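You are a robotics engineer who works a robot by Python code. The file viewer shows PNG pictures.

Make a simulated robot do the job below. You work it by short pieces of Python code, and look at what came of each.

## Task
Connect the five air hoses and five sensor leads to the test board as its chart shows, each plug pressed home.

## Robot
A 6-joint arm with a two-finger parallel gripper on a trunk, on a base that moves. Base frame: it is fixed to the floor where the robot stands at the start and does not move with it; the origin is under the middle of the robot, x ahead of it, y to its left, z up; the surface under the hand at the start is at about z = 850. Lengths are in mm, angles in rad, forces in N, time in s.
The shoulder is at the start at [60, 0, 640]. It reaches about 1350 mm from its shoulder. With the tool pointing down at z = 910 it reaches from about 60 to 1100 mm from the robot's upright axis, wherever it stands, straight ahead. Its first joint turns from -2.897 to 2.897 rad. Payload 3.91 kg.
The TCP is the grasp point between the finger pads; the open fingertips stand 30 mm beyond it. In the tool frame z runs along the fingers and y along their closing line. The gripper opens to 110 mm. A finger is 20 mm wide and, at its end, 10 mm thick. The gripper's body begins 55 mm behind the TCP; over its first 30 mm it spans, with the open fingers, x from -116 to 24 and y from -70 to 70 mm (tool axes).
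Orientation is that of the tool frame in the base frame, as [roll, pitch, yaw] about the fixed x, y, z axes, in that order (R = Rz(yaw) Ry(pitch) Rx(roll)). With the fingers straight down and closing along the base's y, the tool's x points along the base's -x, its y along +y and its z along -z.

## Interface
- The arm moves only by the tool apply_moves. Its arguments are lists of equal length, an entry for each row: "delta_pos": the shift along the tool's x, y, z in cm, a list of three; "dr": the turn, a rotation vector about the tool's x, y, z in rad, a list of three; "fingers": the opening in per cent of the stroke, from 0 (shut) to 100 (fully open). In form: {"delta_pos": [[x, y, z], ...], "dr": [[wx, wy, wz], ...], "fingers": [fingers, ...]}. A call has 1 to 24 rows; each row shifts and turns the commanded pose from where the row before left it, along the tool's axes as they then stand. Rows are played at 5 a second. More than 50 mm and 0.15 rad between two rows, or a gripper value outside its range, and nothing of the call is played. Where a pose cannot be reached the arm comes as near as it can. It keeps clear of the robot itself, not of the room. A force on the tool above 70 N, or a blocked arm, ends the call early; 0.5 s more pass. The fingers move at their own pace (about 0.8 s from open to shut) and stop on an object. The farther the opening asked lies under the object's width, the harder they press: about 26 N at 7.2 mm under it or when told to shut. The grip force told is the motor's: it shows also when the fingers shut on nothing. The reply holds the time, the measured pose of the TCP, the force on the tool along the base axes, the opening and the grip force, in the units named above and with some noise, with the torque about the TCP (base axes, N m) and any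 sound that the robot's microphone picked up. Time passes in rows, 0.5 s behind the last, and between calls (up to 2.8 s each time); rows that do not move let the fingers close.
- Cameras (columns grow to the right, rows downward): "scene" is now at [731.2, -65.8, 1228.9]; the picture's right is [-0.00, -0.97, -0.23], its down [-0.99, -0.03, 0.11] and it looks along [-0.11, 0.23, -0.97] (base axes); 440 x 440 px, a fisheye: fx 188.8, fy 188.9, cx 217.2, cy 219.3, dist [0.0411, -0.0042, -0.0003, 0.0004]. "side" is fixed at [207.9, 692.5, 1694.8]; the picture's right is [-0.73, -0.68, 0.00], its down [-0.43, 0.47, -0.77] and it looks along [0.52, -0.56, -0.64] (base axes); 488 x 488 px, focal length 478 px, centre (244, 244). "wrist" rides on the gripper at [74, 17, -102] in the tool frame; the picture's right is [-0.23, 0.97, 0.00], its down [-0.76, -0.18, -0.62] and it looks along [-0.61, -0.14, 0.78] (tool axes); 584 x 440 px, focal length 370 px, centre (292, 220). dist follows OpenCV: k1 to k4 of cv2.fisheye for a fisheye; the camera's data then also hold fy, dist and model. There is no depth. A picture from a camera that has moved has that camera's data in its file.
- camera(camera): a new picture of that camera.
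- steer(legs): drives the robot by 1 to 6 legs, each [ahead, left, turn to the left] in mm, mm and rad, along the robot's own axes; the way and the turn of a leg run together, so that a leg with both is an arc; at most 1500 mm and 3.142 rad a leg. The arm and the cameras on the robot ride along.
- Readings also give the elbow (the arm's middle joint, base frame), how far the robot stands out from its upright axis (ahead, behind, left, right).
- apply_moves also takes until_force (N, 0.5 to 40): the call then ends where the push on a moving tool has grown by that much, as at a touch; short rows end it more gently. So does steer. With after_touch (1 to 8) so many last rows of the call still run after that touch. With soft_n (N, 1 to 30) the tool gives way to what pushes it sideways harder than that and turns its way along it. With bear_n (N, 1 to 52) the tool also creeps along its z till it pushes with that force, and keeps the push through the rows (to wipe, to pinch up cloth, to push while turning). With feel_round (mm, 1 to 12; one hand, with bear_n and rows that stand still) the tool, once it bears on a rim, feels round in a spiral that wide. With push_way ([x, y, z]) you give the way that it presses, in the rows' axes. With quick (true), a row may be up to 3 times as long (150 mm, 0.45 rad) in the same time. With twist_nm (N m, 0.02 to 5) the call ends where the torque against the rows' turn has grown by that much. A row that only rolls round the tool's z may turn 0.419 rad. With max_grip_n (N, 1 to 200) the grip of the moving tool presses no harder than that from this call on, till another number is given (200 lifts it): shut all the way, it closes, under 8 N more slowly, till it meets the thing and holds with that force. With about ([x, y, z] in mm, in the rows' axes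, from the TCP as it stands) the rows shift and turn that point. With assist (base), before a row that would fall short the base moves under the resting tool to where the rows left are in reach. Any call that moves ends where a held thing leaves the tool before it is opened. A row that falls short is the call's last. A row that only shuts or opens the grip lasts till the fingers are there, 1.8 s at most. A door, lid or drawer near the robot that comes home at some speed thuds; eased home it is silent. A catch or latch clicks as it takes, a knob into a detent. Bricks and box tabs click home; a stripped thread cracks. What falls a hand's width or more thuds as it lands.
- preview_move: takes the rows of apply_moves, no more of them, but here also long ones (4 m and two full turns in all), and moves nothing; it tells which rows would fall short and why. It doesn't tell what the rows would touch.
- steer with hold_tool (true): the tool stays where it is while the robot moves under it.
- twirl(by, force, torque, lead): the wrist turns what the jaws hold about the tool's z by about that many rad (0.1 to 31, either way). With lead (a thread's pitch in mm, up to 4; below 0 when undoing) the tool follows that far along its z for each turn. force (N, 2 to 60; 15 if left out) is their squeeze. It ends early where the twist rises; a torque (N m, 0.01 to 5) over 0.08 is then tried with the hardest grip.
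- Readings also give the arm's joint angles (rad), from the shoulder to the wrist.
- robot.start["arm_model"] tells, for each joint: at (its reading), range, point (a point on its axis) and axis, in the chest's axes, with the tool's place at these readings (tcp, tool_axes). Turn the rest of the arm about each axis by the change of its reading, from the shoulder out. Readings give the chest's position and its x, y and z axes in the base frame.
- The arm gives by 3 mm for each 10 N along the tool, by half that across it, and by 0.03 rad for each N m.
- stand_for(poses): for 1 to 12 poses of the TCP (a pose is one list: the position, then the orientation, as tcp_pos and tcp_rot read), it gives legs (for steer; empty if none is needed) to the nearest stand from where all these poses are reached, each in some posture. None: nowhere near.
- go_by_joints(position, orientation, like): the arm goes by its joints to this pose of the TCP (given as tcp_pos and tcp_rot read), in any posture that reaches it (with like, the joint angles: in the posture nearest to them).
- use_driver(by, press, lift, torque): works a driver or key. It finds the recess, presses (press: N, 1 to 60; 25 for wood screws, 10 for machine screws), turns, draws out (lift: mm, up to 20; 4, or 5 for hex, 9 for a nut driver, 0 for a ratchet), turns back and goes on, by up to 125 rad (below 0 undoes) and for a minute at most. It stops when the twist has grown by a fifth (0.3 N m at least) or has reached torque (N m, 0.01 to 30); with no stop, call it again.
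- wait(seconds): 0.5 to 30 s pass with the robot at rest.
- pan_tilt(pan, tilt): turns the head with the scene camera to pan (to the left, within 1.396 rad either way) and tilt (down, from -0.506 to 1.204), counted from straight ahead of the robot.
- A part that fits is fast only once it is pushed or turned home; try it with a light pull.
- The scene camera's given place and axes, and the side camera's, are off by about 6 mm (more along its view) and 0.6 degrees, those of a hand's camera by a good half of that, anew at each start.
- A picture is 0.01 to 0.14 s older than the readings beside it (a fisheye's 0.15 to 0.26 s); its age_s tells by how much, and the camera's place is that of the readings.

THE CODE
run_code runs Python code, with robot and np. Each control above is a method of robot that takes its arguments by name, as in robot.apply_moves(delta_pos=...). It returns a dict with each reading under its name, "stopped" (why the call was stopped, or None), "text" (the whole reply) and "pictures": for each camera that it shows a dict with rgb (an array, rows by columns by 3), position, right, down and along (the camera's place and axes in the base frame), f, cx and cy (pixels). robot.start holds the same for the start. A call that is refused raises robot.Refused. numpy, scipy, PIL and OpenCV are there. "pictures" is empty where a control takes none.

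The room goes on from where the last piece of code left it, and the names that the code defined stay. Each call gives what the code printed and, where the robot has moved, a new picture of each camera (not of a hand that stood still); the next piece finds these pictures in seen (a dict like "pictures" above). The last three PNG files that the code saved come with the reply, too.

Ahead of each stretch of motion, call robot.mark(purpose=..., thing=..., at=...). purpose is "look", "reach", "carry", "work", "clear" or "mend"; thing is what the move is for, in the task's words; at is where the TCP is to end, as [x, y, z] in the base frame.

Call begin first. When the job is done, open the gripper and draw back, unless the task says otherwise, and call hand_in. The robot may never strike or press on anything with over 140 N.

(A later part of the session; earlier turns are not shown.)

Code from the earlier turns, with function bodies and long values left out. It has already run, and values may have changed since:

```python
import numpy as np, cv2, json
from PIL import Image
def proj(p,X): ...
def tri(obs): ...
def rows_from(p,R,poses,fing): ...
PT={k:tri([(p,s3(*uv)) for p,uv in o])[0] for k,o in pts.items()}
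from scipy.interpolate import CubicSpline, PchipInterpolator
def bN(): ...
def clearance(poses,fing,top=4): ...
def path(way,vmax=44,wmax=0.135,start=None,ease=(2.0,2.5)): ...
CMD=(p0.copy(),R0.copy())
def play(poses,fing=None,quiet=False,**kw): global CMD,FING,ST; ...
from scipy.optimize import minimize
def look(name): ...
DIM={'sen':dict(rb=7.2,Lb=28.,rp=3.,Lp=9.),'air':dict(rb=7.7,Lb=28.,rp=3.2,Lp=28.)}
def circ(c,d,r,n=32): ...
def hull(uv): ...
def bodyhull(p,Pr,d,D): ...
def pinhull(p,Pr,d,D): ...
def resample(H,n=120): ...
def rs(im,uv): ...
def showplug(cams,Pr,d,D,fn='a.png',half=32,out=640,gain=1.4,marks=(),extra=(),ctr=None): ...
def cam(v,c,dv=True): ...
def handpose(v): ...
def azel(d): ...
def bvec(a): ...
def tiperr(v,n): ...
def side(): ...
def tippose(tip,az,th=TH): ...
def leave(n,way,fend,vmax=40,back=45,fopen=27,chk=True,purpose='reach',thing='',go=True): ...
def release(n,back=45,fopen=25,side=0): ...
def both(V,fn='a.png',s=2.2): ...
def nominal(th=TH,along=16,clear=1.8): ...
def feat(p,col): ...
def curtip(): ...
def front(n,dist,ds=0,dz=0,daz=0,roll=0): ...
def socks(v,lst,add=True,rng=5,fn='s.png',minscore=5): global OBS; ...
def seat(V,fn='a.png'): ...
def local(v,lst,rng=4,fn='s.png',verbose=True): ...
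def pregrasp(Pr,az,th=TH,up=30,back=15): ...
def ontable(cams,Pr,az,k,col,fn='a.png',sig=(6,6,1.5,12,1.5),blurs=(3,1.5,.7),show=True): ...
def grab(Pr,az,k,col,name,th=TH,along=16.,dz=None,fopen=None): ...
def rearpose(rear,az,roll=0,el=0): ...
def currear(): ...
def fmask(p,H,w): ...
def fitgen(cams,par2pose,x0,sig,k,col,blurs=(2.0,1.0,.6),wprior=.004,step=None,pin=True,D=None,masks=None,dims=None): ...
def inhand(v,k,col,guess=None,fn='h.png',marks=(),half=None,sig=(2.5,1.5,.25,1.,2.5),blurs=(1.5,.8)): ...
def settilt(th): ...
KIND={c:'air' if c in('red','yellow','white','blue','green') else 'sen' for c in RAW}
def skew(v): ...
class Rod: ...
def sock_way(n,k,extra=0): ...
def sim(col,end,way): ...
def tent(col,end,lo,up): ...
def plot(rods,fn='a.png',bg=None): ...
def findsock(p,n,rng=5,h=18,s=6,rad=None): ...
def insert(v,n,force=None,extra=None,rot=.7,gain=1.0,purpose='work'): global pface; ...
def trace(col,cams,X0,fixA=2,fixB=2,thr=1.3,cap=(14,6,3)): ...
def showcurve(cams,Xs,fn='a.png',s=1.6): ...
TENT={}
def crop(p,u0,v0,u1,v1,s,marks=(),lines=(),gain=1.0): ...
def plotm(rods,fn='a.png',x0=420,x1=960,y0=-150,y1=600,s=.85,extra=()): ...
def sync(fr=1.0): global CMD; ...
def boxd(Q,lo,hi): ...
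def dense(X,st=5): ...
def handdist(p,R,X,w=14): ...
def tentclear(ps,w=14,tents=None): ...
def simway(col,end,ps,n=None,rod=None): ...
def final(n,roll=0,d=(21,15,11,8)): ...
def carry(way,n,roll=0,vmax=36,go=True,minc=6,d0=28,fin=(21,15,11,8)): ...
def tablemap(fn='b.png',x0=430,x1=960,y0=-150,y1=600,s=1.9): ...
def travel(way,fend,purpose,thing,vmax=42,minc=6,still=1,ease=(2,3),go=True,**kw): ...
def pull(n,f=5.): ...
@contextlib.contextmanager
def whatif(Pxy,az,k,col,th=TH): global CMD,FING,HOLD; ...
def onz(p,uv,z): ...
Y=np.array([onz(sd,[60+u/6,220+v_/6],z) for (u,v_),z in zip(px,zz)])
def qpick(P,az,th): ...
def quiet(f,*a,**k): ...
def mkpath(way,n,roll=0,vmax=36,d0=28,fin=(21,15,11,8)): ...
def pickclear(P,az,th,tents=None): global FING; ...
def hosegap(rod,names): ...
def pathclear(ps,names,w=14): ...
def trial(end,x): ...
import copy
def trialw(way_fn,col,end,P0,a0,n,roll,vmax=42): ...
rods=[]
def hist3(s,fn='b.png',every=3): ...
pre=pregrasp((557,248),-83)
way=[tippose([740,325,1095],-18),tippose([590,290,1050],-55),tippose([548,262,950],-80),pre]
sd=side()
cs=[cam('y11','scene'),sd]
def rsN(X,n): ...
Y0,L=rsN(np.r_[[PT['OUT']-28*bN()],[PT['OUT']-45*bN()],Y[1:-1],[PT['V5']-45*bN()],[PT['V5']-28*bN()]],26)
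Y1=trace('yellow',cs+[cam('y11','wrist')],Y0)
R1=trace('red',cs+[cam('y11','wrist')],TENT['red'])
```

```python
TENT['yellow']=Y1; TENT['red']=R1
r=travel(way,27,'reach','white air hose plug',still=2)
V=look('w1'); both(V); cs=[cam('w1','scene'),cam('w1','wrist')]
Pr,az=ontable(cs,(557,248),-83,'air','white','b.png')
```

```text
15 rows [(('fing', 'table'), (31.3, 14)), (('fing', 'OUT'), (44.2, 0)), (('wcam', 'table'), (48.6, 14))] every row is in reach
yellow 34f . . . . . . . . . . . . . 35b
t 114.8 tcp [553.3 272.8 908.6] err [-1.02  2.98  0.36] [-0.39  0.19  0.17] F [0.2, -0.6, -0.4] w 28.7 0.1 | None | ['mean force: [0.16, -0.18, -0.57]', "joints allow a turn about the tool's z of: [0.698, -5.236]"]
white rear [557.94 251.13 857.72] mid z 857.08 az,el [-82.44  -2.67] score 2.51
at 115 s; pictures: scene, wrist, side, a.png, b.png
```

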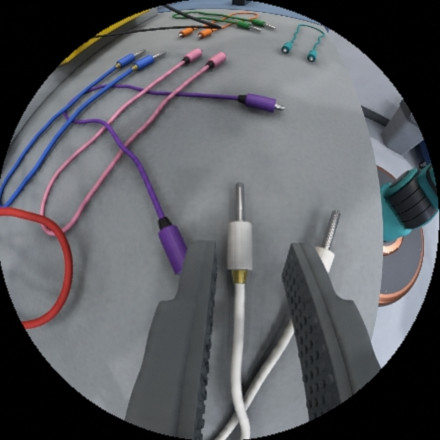

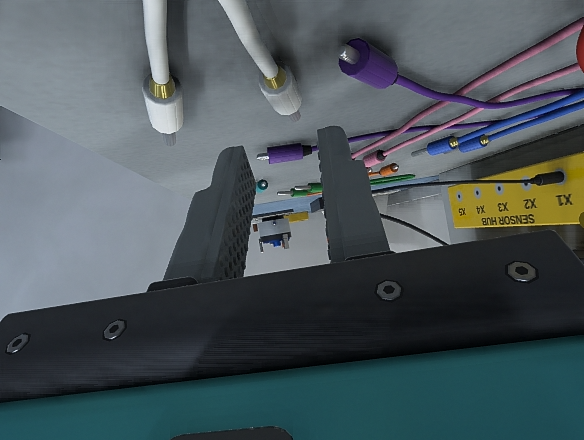

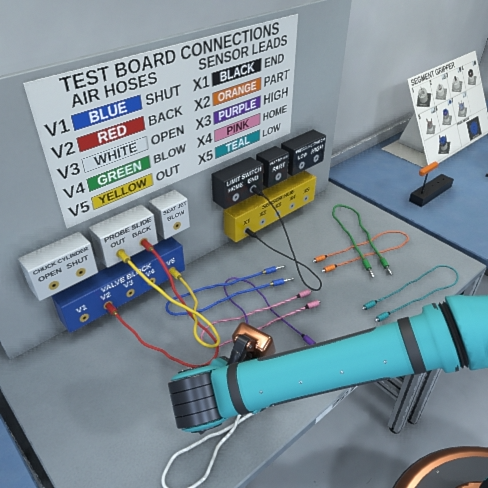

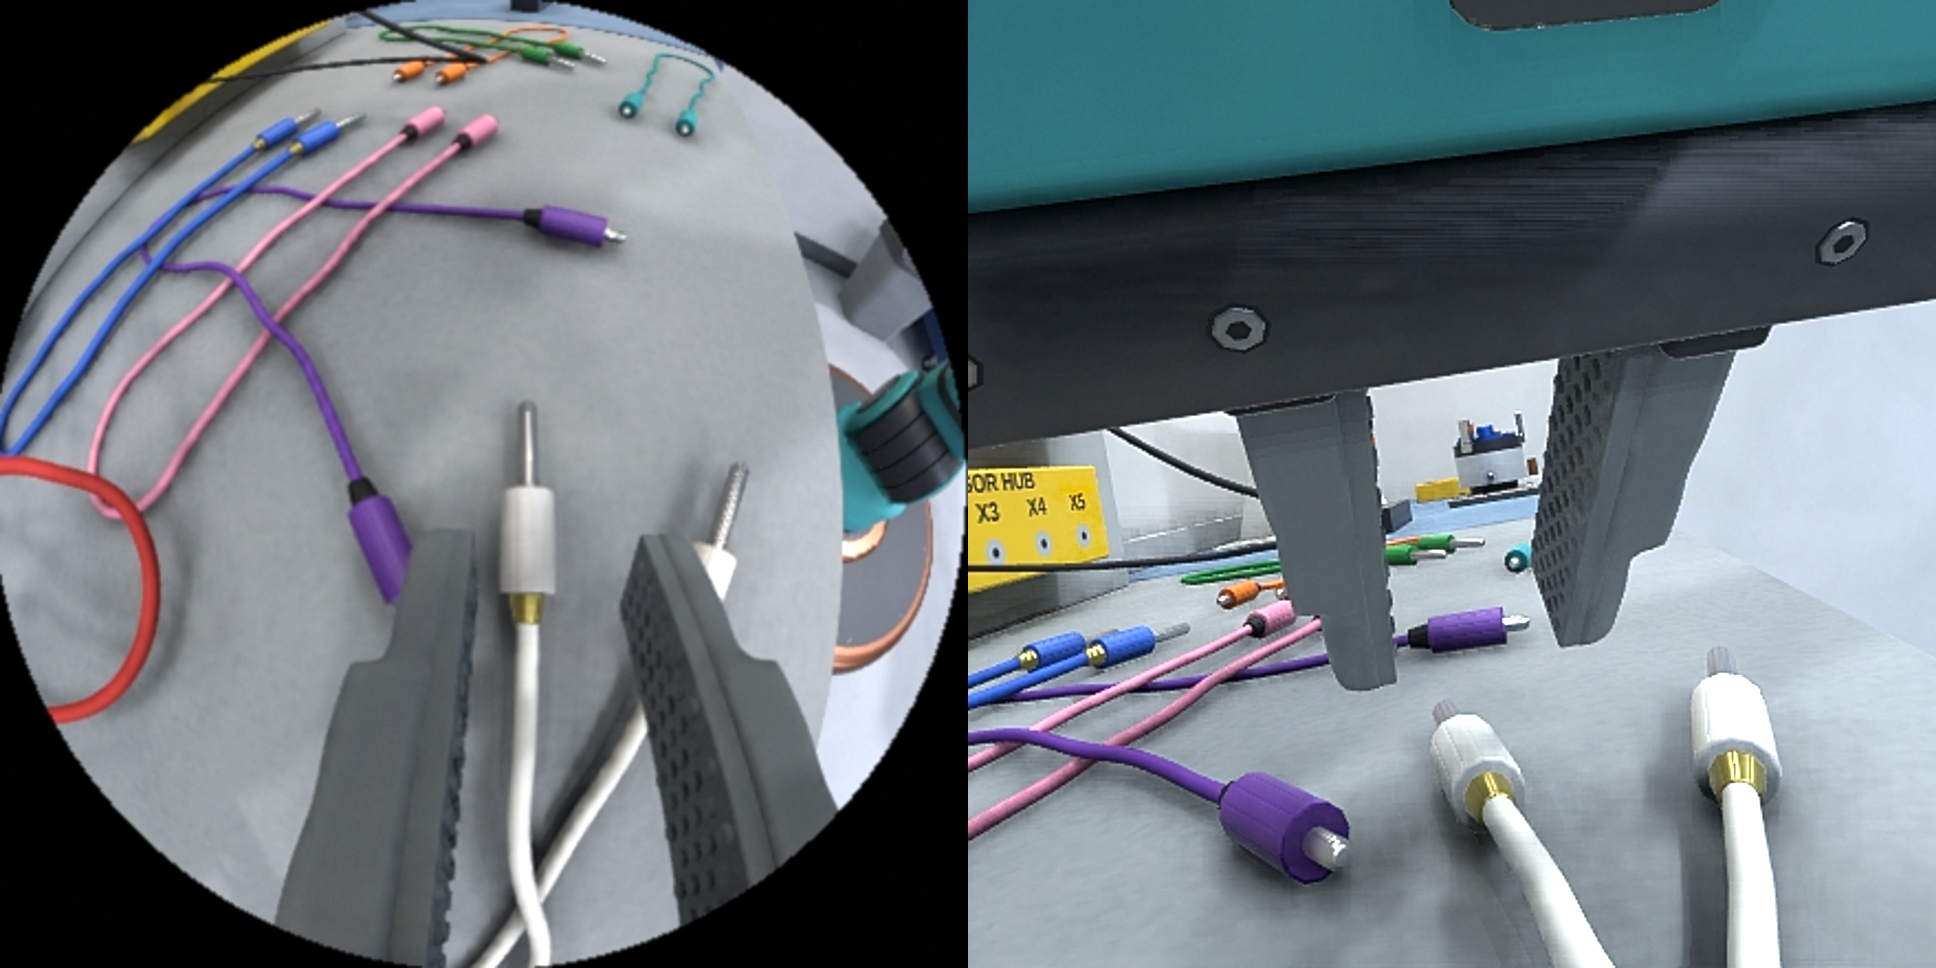

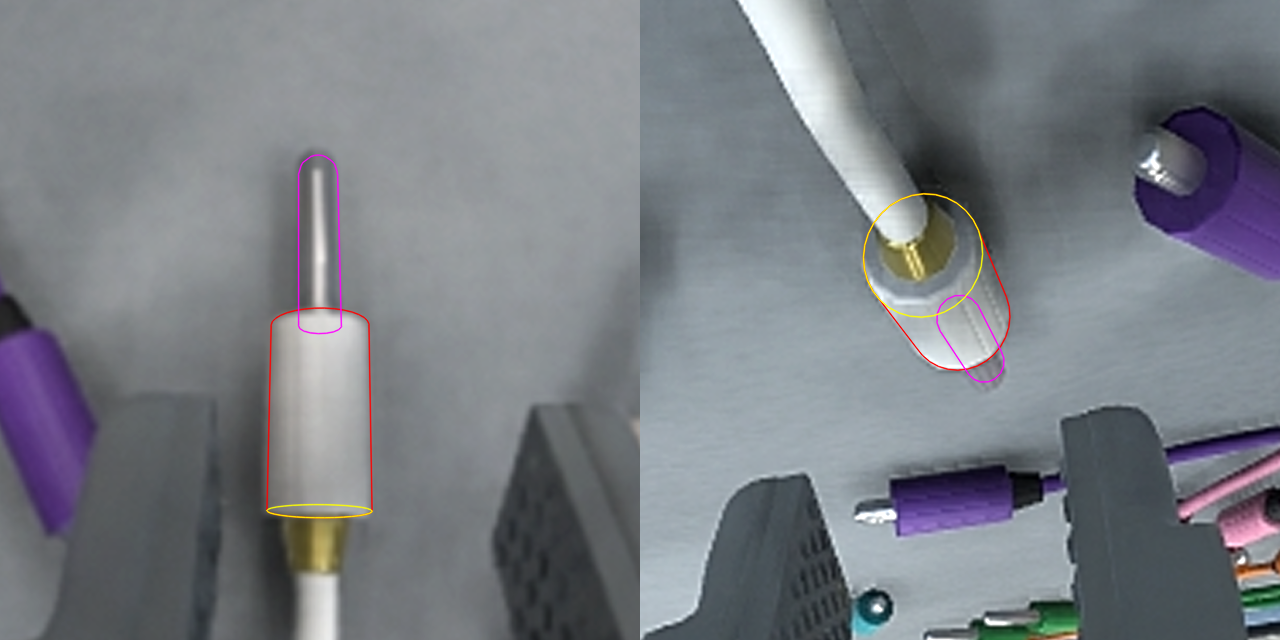

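```python
r=grab(Pr,az,'air','white','w2',along=15,dz=0,fopen=22)
```

```text
[(('fing', 'table'), (1.3, 3)), (('wcam', 'table'), (18.6, 3)), (('body', 'table'), (45.2, 3))]
t 117.1 tcp [556.  256.5 878.3] err [-0.89 -2.54  0.06] [ 0.11 -0.08 -0.45] F [-0.2, 0.7, 0.2] w 13.3 25.8 | None | ['mean force: [0.01, 0.01, 0.56]', "joints allow a turn about the tool's z of: [0.698, -5.236]"]
change fwd,up,side,yaw,pitch [-2.73  3.17  0.43  0.09  0.97] score 1.4
hold rear [11.03  0.42 16.11] tilt 49.0 yaw 0.1
(array([557.09, 251.38, 859.49]), array([-82.8,   0.9]))
at 117 s; pictures: scene, wrist, side, h.png
```

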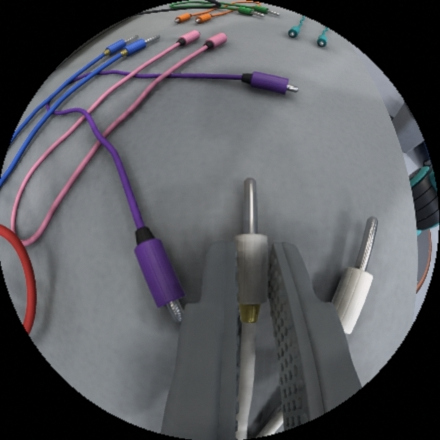

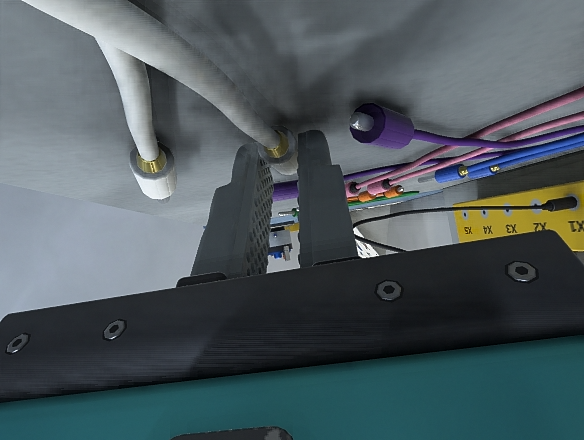

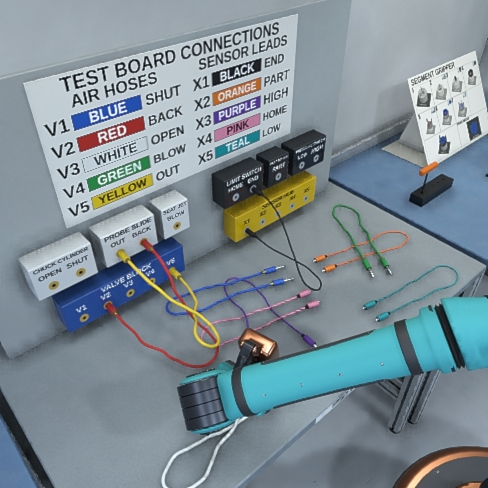

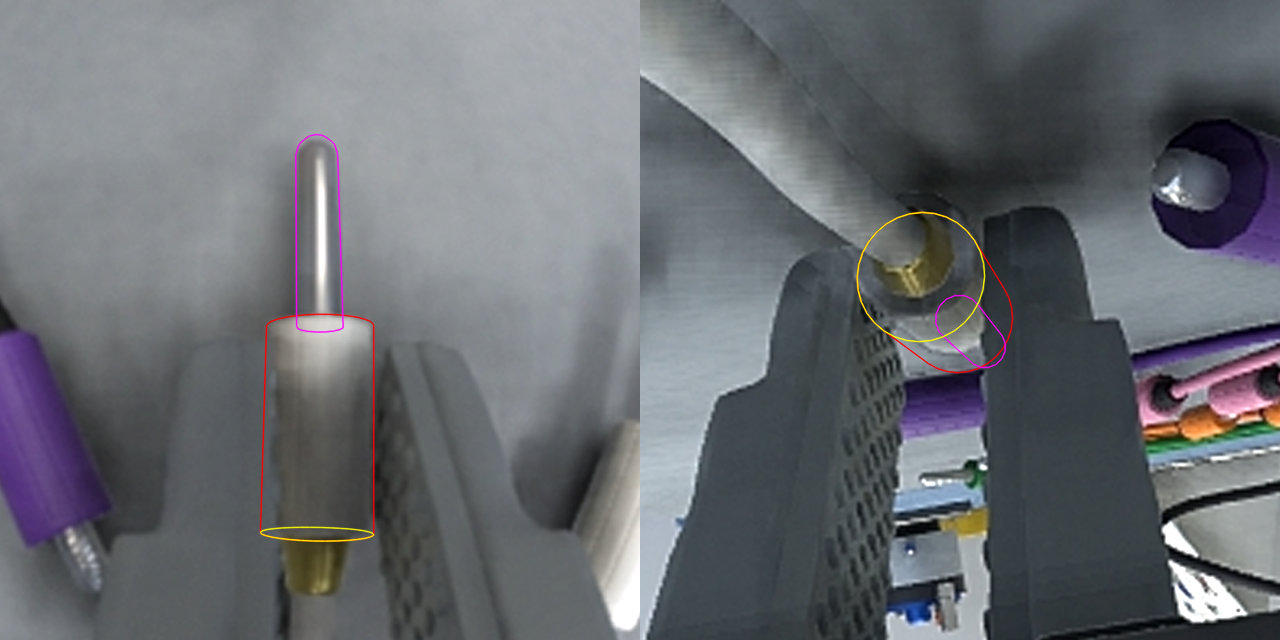

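```python
FER=dict(r0=4.3,r1=3.1,L=8.)
def ferhull(p,Pr,d): return hull(proj(p,np.r_[circ(Pr,d,FER['r0']),circ(Pr-FER['L']*d,d,FER['r1'])]))
def brass(p):
    im=p['rgb'].astype('f4'); return (np.clip((im[...,0]*.55+im[...,1]*.45-im[...,2])/(im.mean(2)+25),-.02,.5)*5).astype('f4')
if '_fitgen0' not in globals(): _fitgen0=fitgen
def fitgen(cams,par2pose,x0,sig,k,col,blurs=(2.0,1.0,.6),wprior=.004,step=None,pin=True,D=None,masks=None,dims=None):
    if col!='white': return _fitgen0(cams,par2pose,x0,sig,k,col,blurs,wprior,step,pin,D,masks,dims)
    D=DIM[k]; x0=np.array(x0,float); x=x0.copy(); sig=np.array(sig,float); F=[brass(p) for p in cams]; G=[np.sqrt(p['rgb'].astype('f4')) for p in cams]
    step=np.minimum(sig,1.5) if step is None else np.array(step); masks=masks or [np.ones(f.shape,'f4') for f in F]
    for bl in (3.,)+tuple(blurs):
        Fs=[cv2.GaussianBlur(f,(0,0),bl) for f in F]; Gs=[cv2.GaussianBlur(g,(0,0),bl) for g in G]; dl=max(.7,bl*.6)
        def sc(y):
            Pr,d=par2pose(y); t=0
            eg=lambda g,P,N:np.linalg.norm(rs(g,P+dl*N)-rs(g,P-dl*N),axis=1)**.8
            for p,f,g,m in zip(cams,Fs,Gs,masks):
                P,N,L=resample(ferhull(p,Pr,d),60); a=rs(f,P-dl*N)-rs(f,P+dl*N); t+=1.2*(np.sign(a)*np.abs(a)**.8).mean()
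                if bl>2.9: continue
                P,N,L=resample(bodyhull(p,Pr,d,D)); t+=.5*(eg(g,P,N)*rs(m,P).clip(0,1)).mean()
                if p.get('model')=='fisheye':
                    P,N,L=resample(pinhull(p,Pr,d,D),80); fr=proj(p,Pr+d*(D['Lb']+3.5))[0]; ax=proj(p,Pr+d*(D['Lb']+D['Lp']))[0]-fr
                    t+=.35*(eg(g,P,N)*np.clip((P-fr)@ax/np.linalg.norm(ax),0,1)).mean()
                else:
                    P,N,L=resample(hull(proj(p,circ(Pr,d,D['rb']-.1))),60); t+=.35*(eg(g,P,N)*rs(m,P).clip(0,1)).mean()
            return -t+wprior*(((y-x0)/sig)**2).sum()
        for rep in range(2):
            o=minimize(sc,x,method='Nelder-Mead',options=dict(initial_simplex=x+np.r_[np.zeros((1,len(x))),np.diag(step*max(bl*.5,.5))*(-1)**rep],xatol=.02,fatol=1e-4)); x=o.x
    return x,-o.fun
ontable([cam('w1','scene'),cam('w1','wrist')],(557,249),-83,'air','white','b.png')
print(inhand('w2','air','white',guess=nominal(50,15),half=36))
H=handpose('w2'); P_=H['p']+H['R']@HOLD['r']; d_=H['R']@HOLD['d']
showplug([cam('w2','scene'),cam('w2','wrist')],P_,d_,DIM['air'],'h.png',half=44,out=900,gain=1.5,extra=[circ(P_,d_,FER['r0']),circ(P_-8*d_,d_,FER['r1'])])
```

```text
white rear [557.72 251.46 856.19] mid z 856.36 az,el [-84.48   0.71] score 3.3
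change fwd,up,side,yaw,pitch [-3.04  0.11 -0.07 -0.93 -3.69] score 2.44
hold rear [13.07  0.06 17.44] tilt 53.7 yaw -0.9
(array([556.71, 251.62, 857.07]), array([-83.8,  -3.8]))
at 117 s; pictures: b.png, h.png
```

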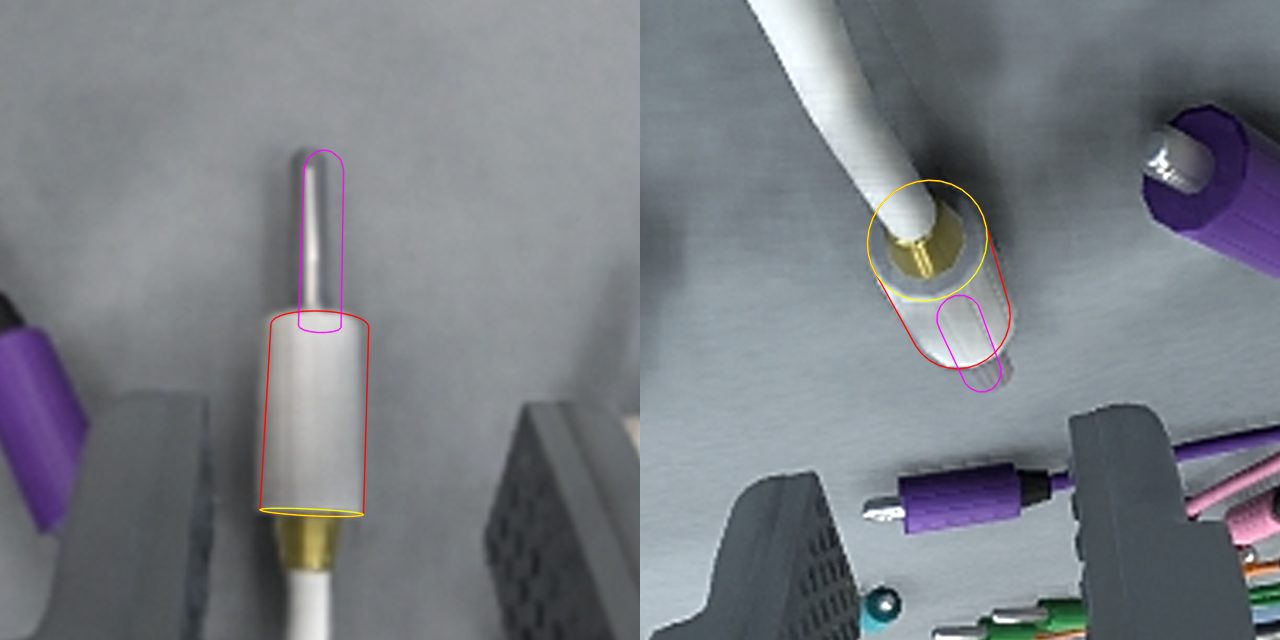

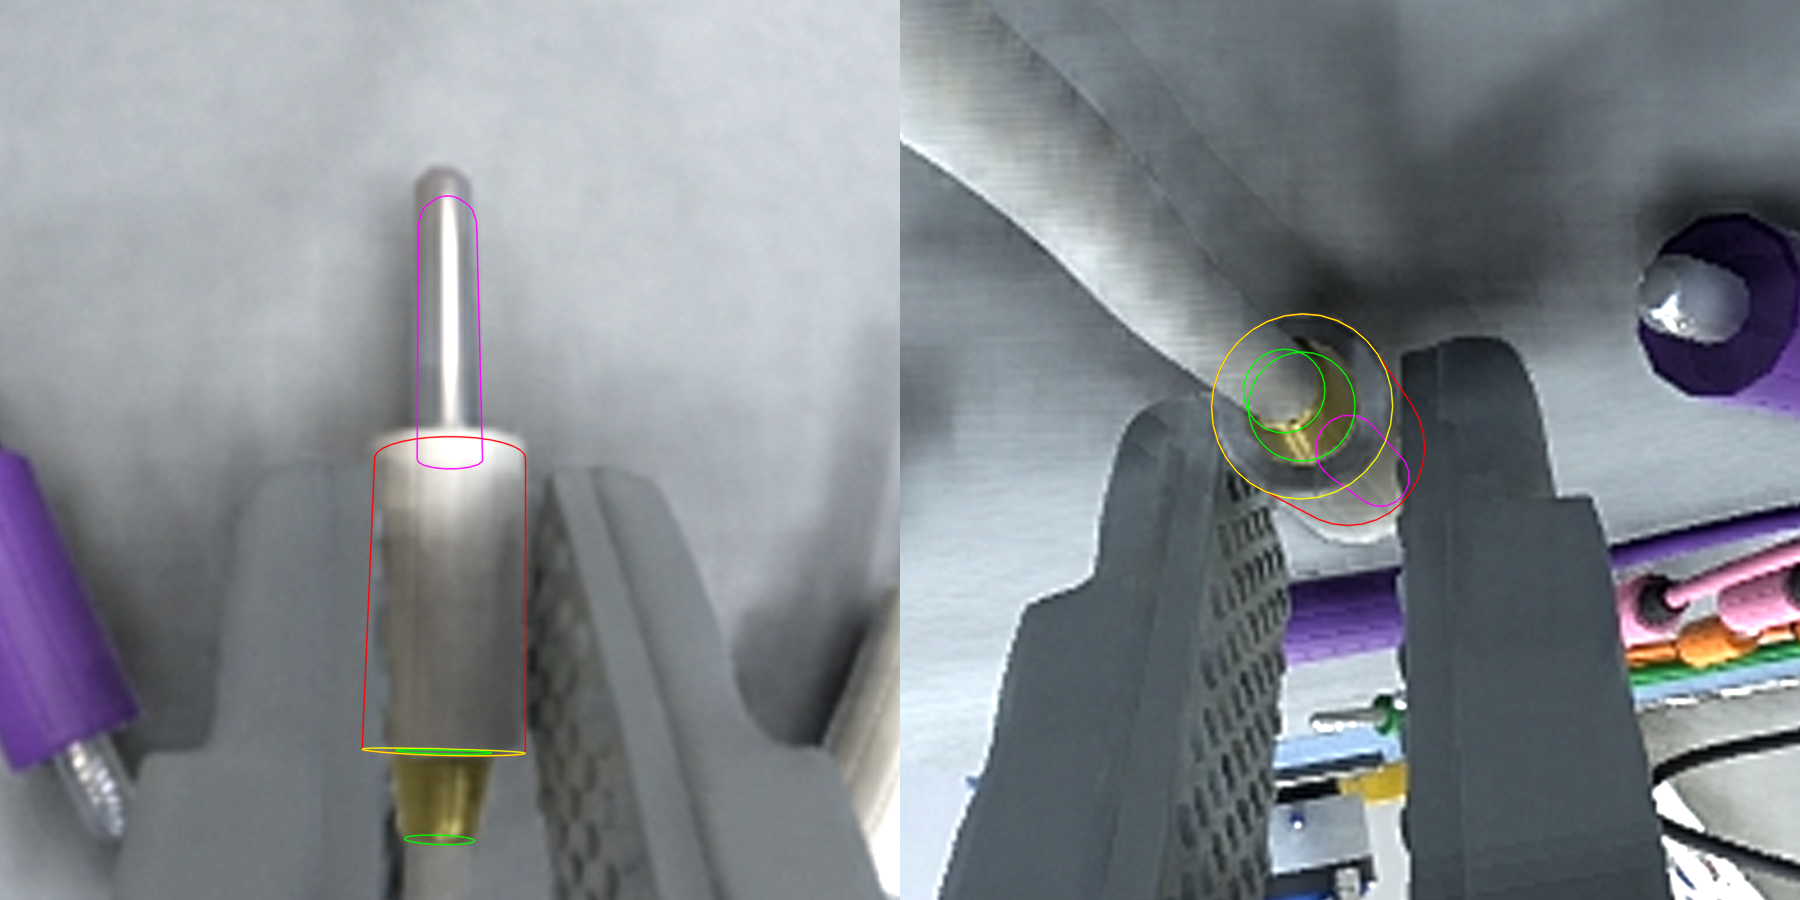

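```python
FER=dict(r0=4.55,r1=3.3,L=8.)
def fitgen(cams,par2pose,x0,sig,k,col,blurs=(2.0,1.0,.6),wprior=.004,step=None,pin=True,D=None,masks=None,dims=None):
    if col!='white': return _fitgen0(cams,par2pose,x0,sig,k,col,blurs,wprior,step,pin,D,masks,dims)
    D=DIM[k]; x0=np.array(x0,float); x=x0.copy(); sig=np.array(sig,float); F=[brass(p) for p in cams]; G=[np.sqrt(p['rgb'].astype('f4')) for p in cams]
    GP=[cv2.morphologyEx(g,cv2.MORPH_OPEN,np.ones((9,9),'u1')) for g in G]   # no highlight on the stem
    step=np.minimum(sig,1.5) if step is None else np.array(step); masks=masks or [np.ones(f.shape,'f4') for f in F]
    for bl in (3.,)+tuple(blurs):
        Fs,Gs,Ps=[[cv2.GaussianBlur(f,(0,0),bl) for f in A] for A in (F,G,GP)]; dl=max(.7,bl*.6)
        def sc(y):
            Pr,d=par2pose(y); t=0
            eg=lambda g,P,N:np.linalg.norm(rs(g,P+dl*N)-rs(g,P-dl*N),axis=1)**.8
            for p,f,g,gp,m in zip(cams,Fs,Gs,Ps,masks):
                fish=p.get('model')=='fisheye'
                P,N,L=resample(ferhull(p,Pr,d) if fish else hull(proj(p,circ(Pr,d,FER['r0']))),60); a=rs(f,P-dl*N)-rs(f,P+dl*N); t+=1.0*(np.sign(a)*np.abs(a)**.8).mean()
                P,N,L=resample(bodyhull(p,Pr,d,D)); t+=.6*(eg(g,P,N)*rs(m,P).clip(0,1)).mean()
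                if fish:
                    P,N,L=resample(pinhull(p,Pr,d,D),80); fr=proj(p,Pr+d*(D['Lb']+3.5))[0]; ax=proj(p,Pr+d*(D['Lb']+D['Lp']))[0]-fr
                    t+=.6*(eg(gp,P,N)*np.clip((P-fr)@ax/np.linalg.norm(ax),0,1)).mean()
                else:
                    P,N,L=resample(hull(proj(p,circ(Pr,d,D['rb']-.1))),60); t+=.35*(eg(g,P,N)*rs(m,P).clip(0,1)).mean()
            return -t+wprior*(((y-x0)/sig)**2).sum()
        for rep in range(2):
            o=minimize(sc,x,method='Nelder-Mead',options=dict(initial_simplex=x+np.r_[np.zeros((1,len(x))),np.diag(step*max(bl*.5,.5))*(-1)**rep],xatol=.02,fatol=1e-4)); x=o.x
    return x,-o.fun
ontable([cam('w1','scene'),cam('w1','wrist')],(557,249),-83,'air','white','b.png',sig=(6,6,1,12,.4))
print(inhand('w2','air','white',guess=nominal(50,15),half=36,sig=(2.5,1.5,.25,1,.6)))
def showhold(v,fn='h.png',half=44,gain=1.5,marks=()):
    H=handpose(v); P_=H['p']+H['R']@HOLD['r']; d_=H['R']@HOLD['d']
    showplug([cam(v,'scene'),cam(v,'wrist')],P_,d_,DIM[HOLD['k']],fn,half=half,out=900,gain=gain,marks=marks,extra=[circ(P_,d_,FER['r0'])] if HOLD['k']=='air' else [])
showhold('w2')
```

```text
white rear [557.51 251.38 856.09] mid z 856.34 az,el [-81.57   1.06] score 3.66
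change fwd,up,side,yaw,pitch [-2.48  0.47 -0.05  0.14  0.72] score 2.65
hold rear [12.91 -0.07 18.02] tilt 49.3 yaw 0.1
(array([556.65, 251.07, 856.82]), array([-82.7,   0.6]))
at 117 s; pictures: b.png, h.png
```

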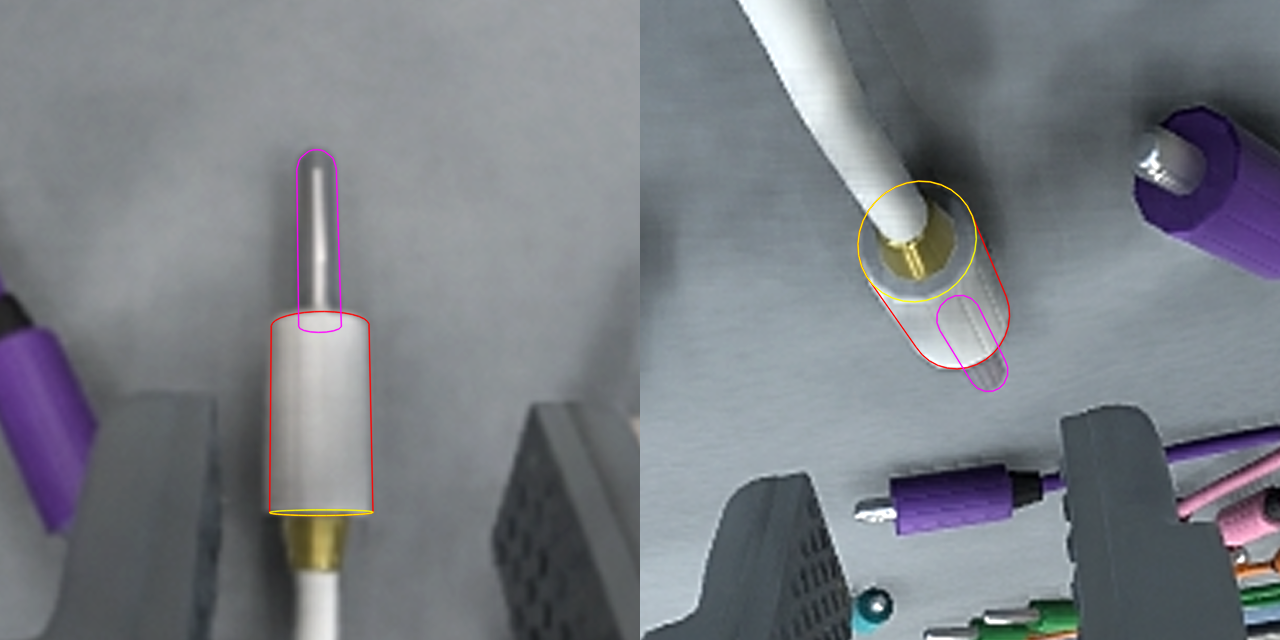

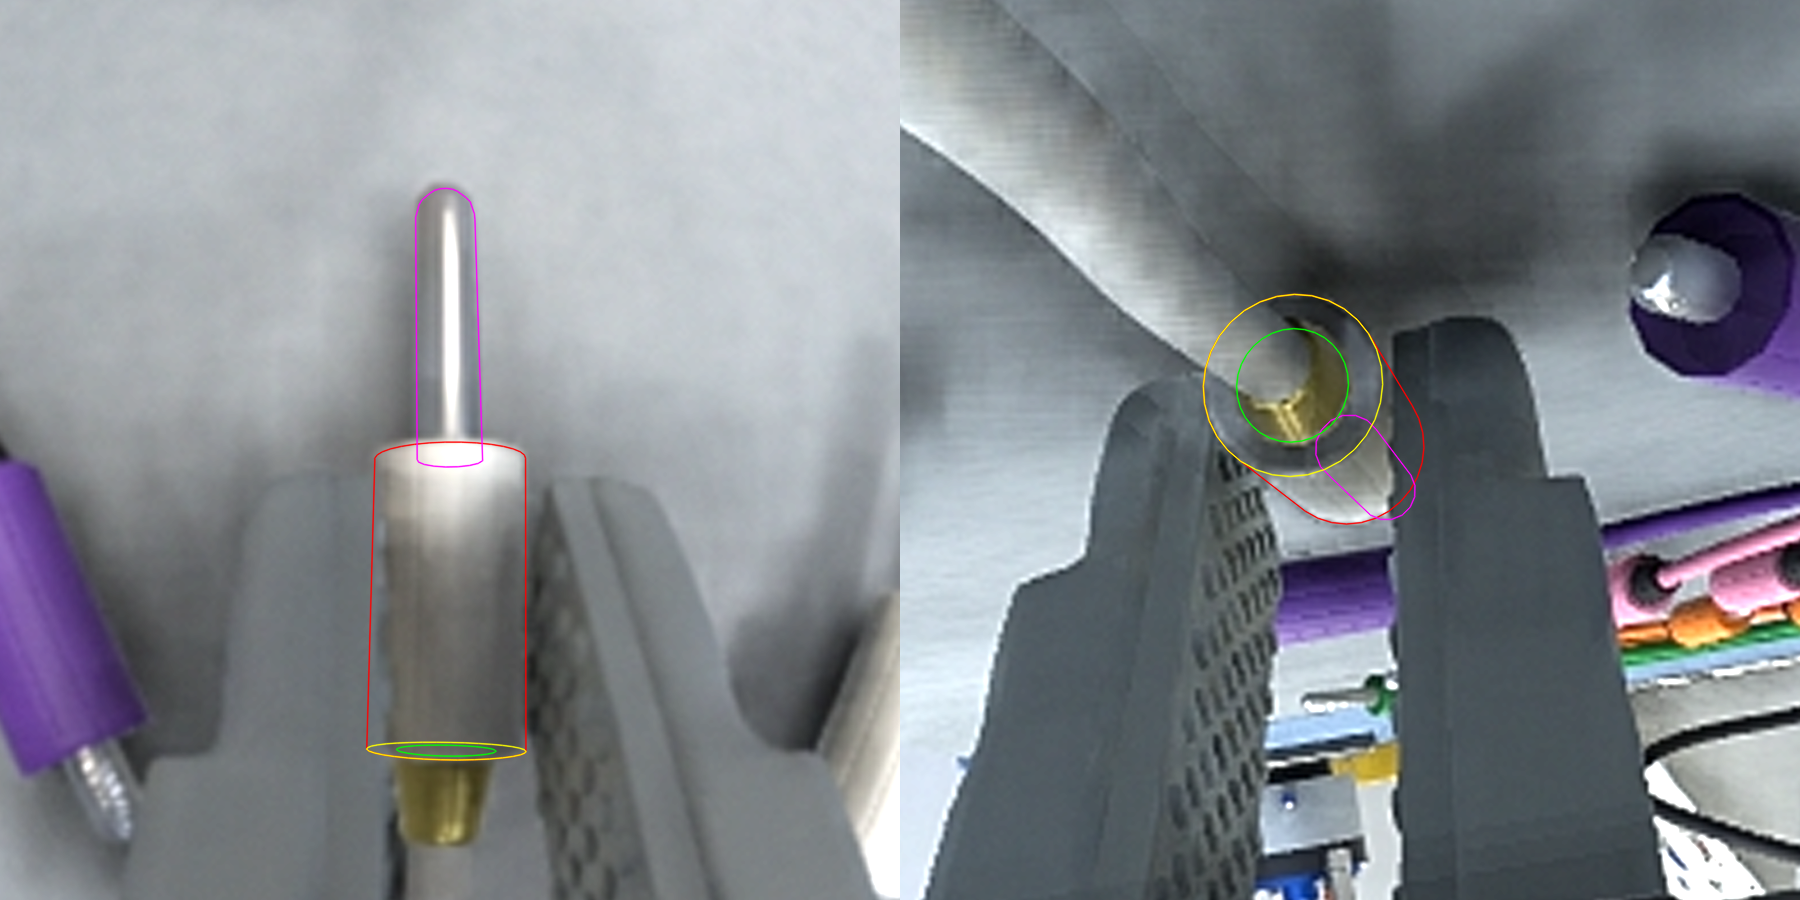

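```python
def trialnow(way,col,end,n,roll,vmax=42,rod=None):
    ps=mkpath(way,n,roll,vmax=vmax); s=simway(col,end,ps,n,rod=copy.deepcopy(rod)); s.ps=ps
    P,a=s.loose(); E=np.array([X[-1] for X in s.hist]); low=E[:,2]<870
    print(len(ps),'rows; loose',P.round(0),round(a),'hand-tent',round(pathclear(ps[:-7],list(TENT))),'hose-yellow',round(hosegap(s,['yellow'])),'tip ymax',E[low,1].max().round(0),'xmin',E[low,0].min().round(0),'zmax',E[:,2].max().round(0)); return s
c=currear(); rods=[]
for top,mid,low in [([610,450,1300,-10],[620,520,1220,35],[720,500,1040,20]),([600,440,1290,-10],[600,500,1200,45],[700,490,1030,30]),([610,450,1300,-20],[630,520,1220,20],[730,500,1040,10]),
                    ([610,460,1280,-10],[620,530,1200,35],[720,500,1040,20]),([600,450,1300,0],[590,520,1220,50],[700,500,1040,30]),([620,450,1310,-10],[640,500,1220,35],[730,480,1040,20])]:
    rods.append(trialnow([rearpose(c+[0,12,45],-80),rearpose([575,360,1120],-52),rearpose(top[:3],top[3]),rearpose(mid[:3],mid[3]),rearpose(low[:3],low[3],-18),front('V3',78,ds=48,dz=26,daz=-2,roll=-40)],'white',0,'V3',-40))
quiet(plotm,rods,'a.png',y0=0,y1=720); hist3(rods[0])
for roll in (-35,-40,-45,-50):
    ps=[front('V3',a,roll=roll) for a in (28,8,-10,-29.5)]; print(roll,clearance(ps,12,4)); tentclear(ps)
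```

```text
36 rows; loose [716. 553. 853.] 65 hand-tent 26 hose-yellow 61 tip ymax 584.0 xmin 505.0 zmax 881.0
38 rows; loose [681. 548. 853.] 74 hand-tent 26 hose-yellow 57 tip ymax 575.0 xmin 505.0 zmax 871.0
34 rows; loose [781. 505. 853.] 43 hand-tent 26 hose-yellow 61 tip ymax 524.0 xmin 505.0 zmax 882.0
36 rows; loose [746. 531. 853.] 55 hand-tent 26 hose-yellow 60 tip ymax 553.0 xmin 505.0 zmax 862.0
39 rows; loose [659. 561. 853.] 81 hand-tent 26 hose-yellow 58 tip ymax 599.0 xmin 505.0 zmax 882.0
36 rows; loose [705. 546. 853.] 67 hand-tent 26 hose-yellow 59 tip ymax 578.0 xmin 505.0 zmax 892.0
-35 [(('fing', 'valve'), (3.4, 3)), (('head', 'upV'), (8.4, 3)), (('head', 'valve'), (13.1, 3)), (('fing', 'V2'), (13.1, 3))]
red 23f 17b 12b 14c
yellow -8b -11b -11b -11b
-40 [(('fing', 'valve'), (3.4, 3)), (('head', 'upV'), (9.2, 3)), (('fing', 'V2'), (9.9, 3)), (('head', 'valve'), (10.9, 3))]
red 21f 20f 15c 11c
yellow -4b -6b -6b -5b
-45 [(('fing', 'valve'), (3.4, 3)), (('fing', 'V2'), (6.9, 3)), (('head', 'valve'), (10.4, 3)), (('head', 'upV'), (11.7, 3))]
red 19f 18f 12c 7c
yellow 0b -2b -1b 1b
-50 [(('fing', 'valve'), (3.4, 3)), (('fing', 'V2'), (5.3, 3)), (('head', 'valve'), (10.3, 3)), (('head', 'upV'), (14.1, 3))]
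red 17f 15f 9c 4c
yellow 5b 2b 4b 6b
at 117 s; pictures: a.png, b.png
```

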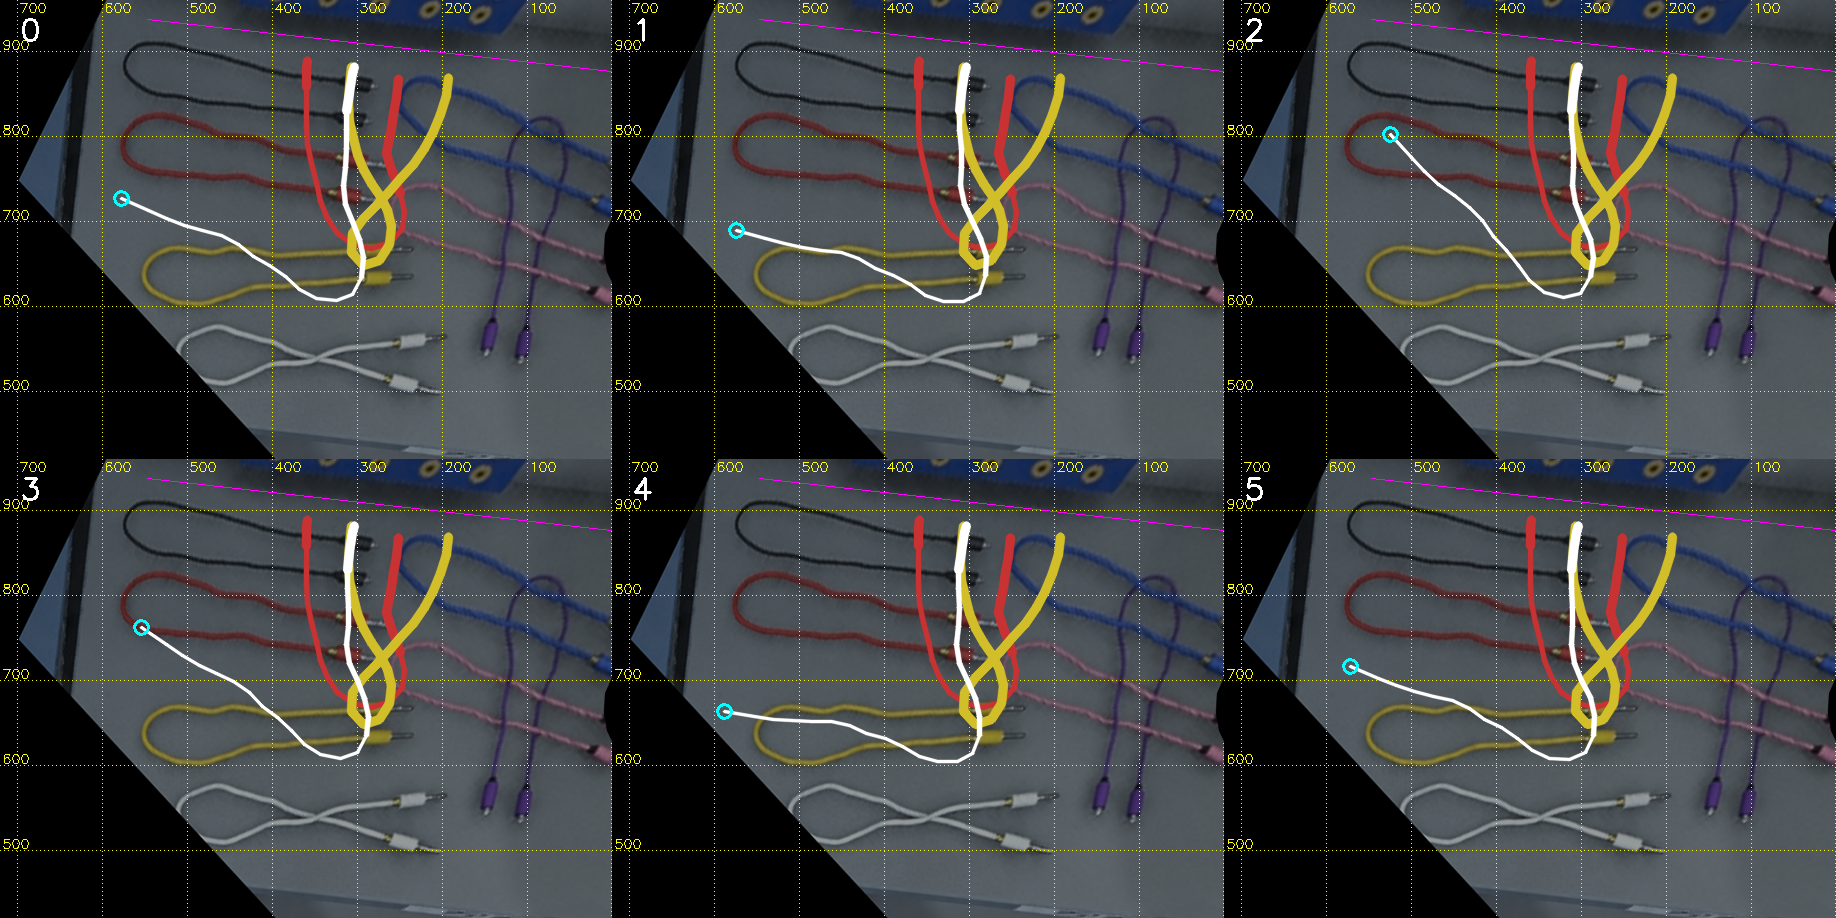

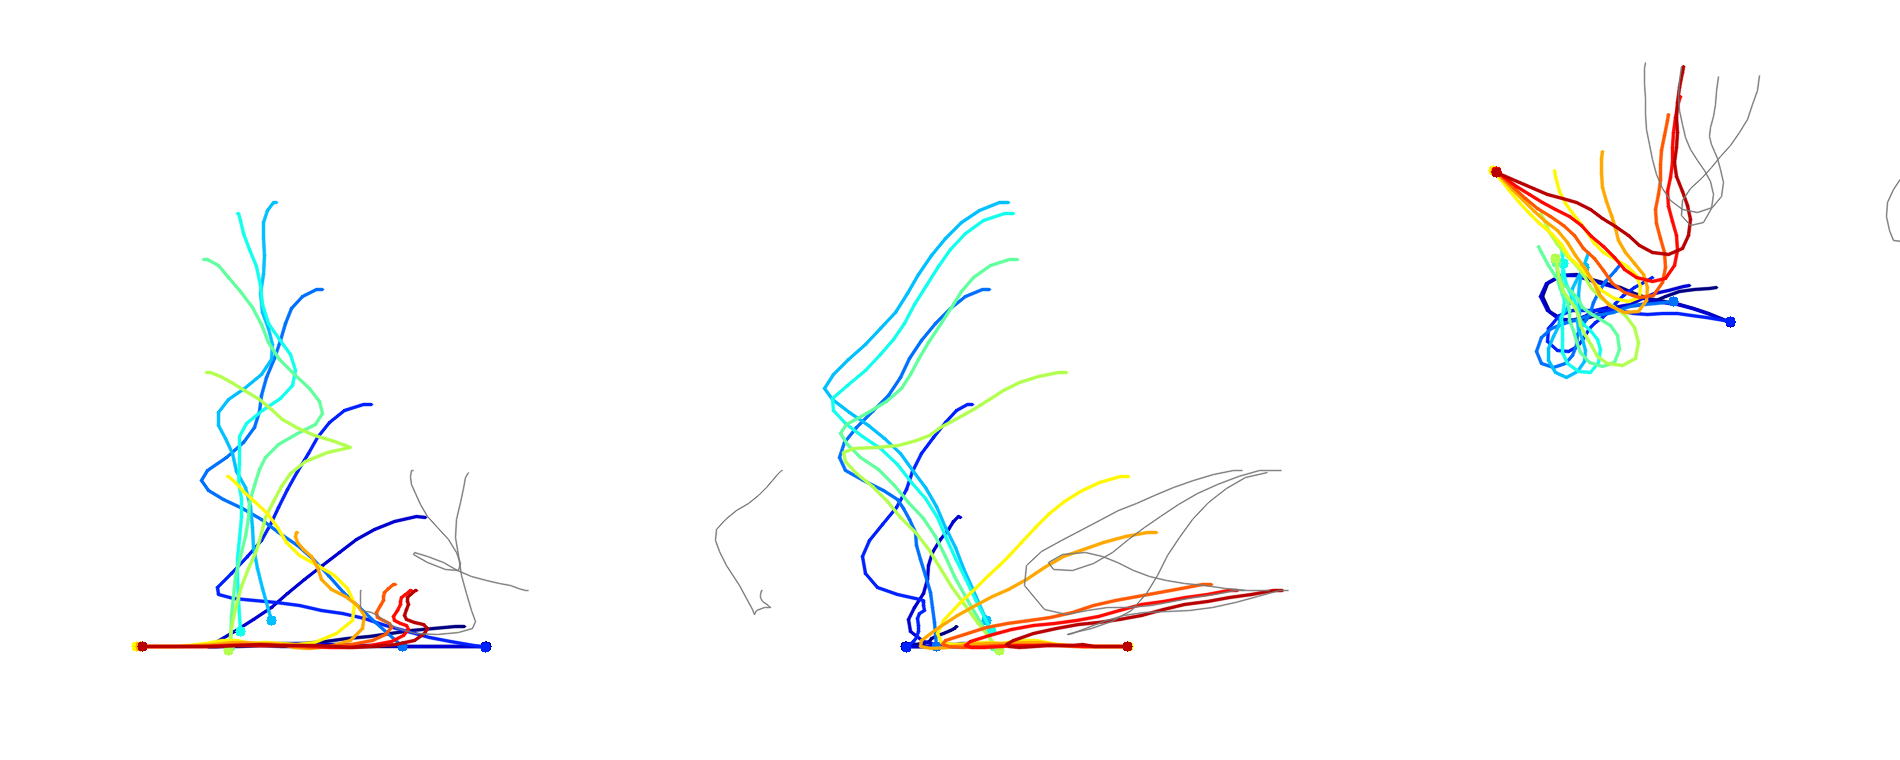

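```python
def haul(way,thing,vmax=42,minc=4,ease=(2.5,3),go=True,purpose='carry'):
    ps=path(way,vmax=vmax,ease=ease); c=clearance(ps,12,3); st=max(1,-(-len(ps)//24)); pv=robot.preview_move(**rows_from(*CMD,ps[::-1][::st][::-1],0))['text']; print(len(ps),'rows',c,pv); tentclear(ps)
    if not go: return ps
    assert 'every row' in pv and c[0][1][0]>=minc
    robot.mark(purpose=purpose,thing=thing,at=ps[-1][0].tolist()); return play(ps,0)
w1=[rearpose(c+[0,12,45],-80),rearpose([575,360,1120],-52),rearpose([600,445,1300],-10)]
w2=[rearpose([600,500,1200],45),rearpose([700,490,1030],30,-18),front('V3',78,ds=48,dz=26,daz=-2,roll=-42)]
carry(w1+w2,'V3',-42,vmax=42,go=False)
ps=haul(w1,'',go=False); rodW=simway('white',0,ps)
r=haul(w1,'white air hose to V3')
V=look('w3'); sd=side(); showcurve([cam('w3','scene'),sd],[rodW.X()],s=2)
```

```text
39 rows [(('fing', 'table'), (17.1, 0)), (('fing', 'V2'), (23.7, 38)), (('wcam', 'table'), (35.3, 0))] every row is in reach
red . . . . . . . . . . . . . . . . . . . . . . . . . . . . . . . . 18f 15f 20f 20f 20f 19f 19f
yellow 26b . . . . . . . . . . . . . . . . . . . . . . . . . . . . . . . . 18b -3b -5b -5b -5b -5b
15 rows [(('fing', 'table'), (16.6, 0)), (('wcam', 'table'), (34.7, 0)), (('body', 'table'), (60.8, 0))] every row is in reach
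yellow 26b . . . . . . . . . . . . . .
15 rows [(('fing', 'table'), (16.6, 0)), (('wcam', 'table'), (34.7, 0)), (('body', 'table'), (60.8, 0))] every row is in reach
yellow 26b . . . . . . . . . . . . . .
t 120.6 tcp [ 592.2  441.6 1322.6] err [-2.66 -4.39  1.06] [0.29 0.01 0.18] F [-0.2, -0.6, -0.8] w 13.3 26.2 | None | ["joints allow a turn about the tool's z of: [1.92, -3.84]"]
at 122 s; pictures: scene, wrist, side, a.png
```

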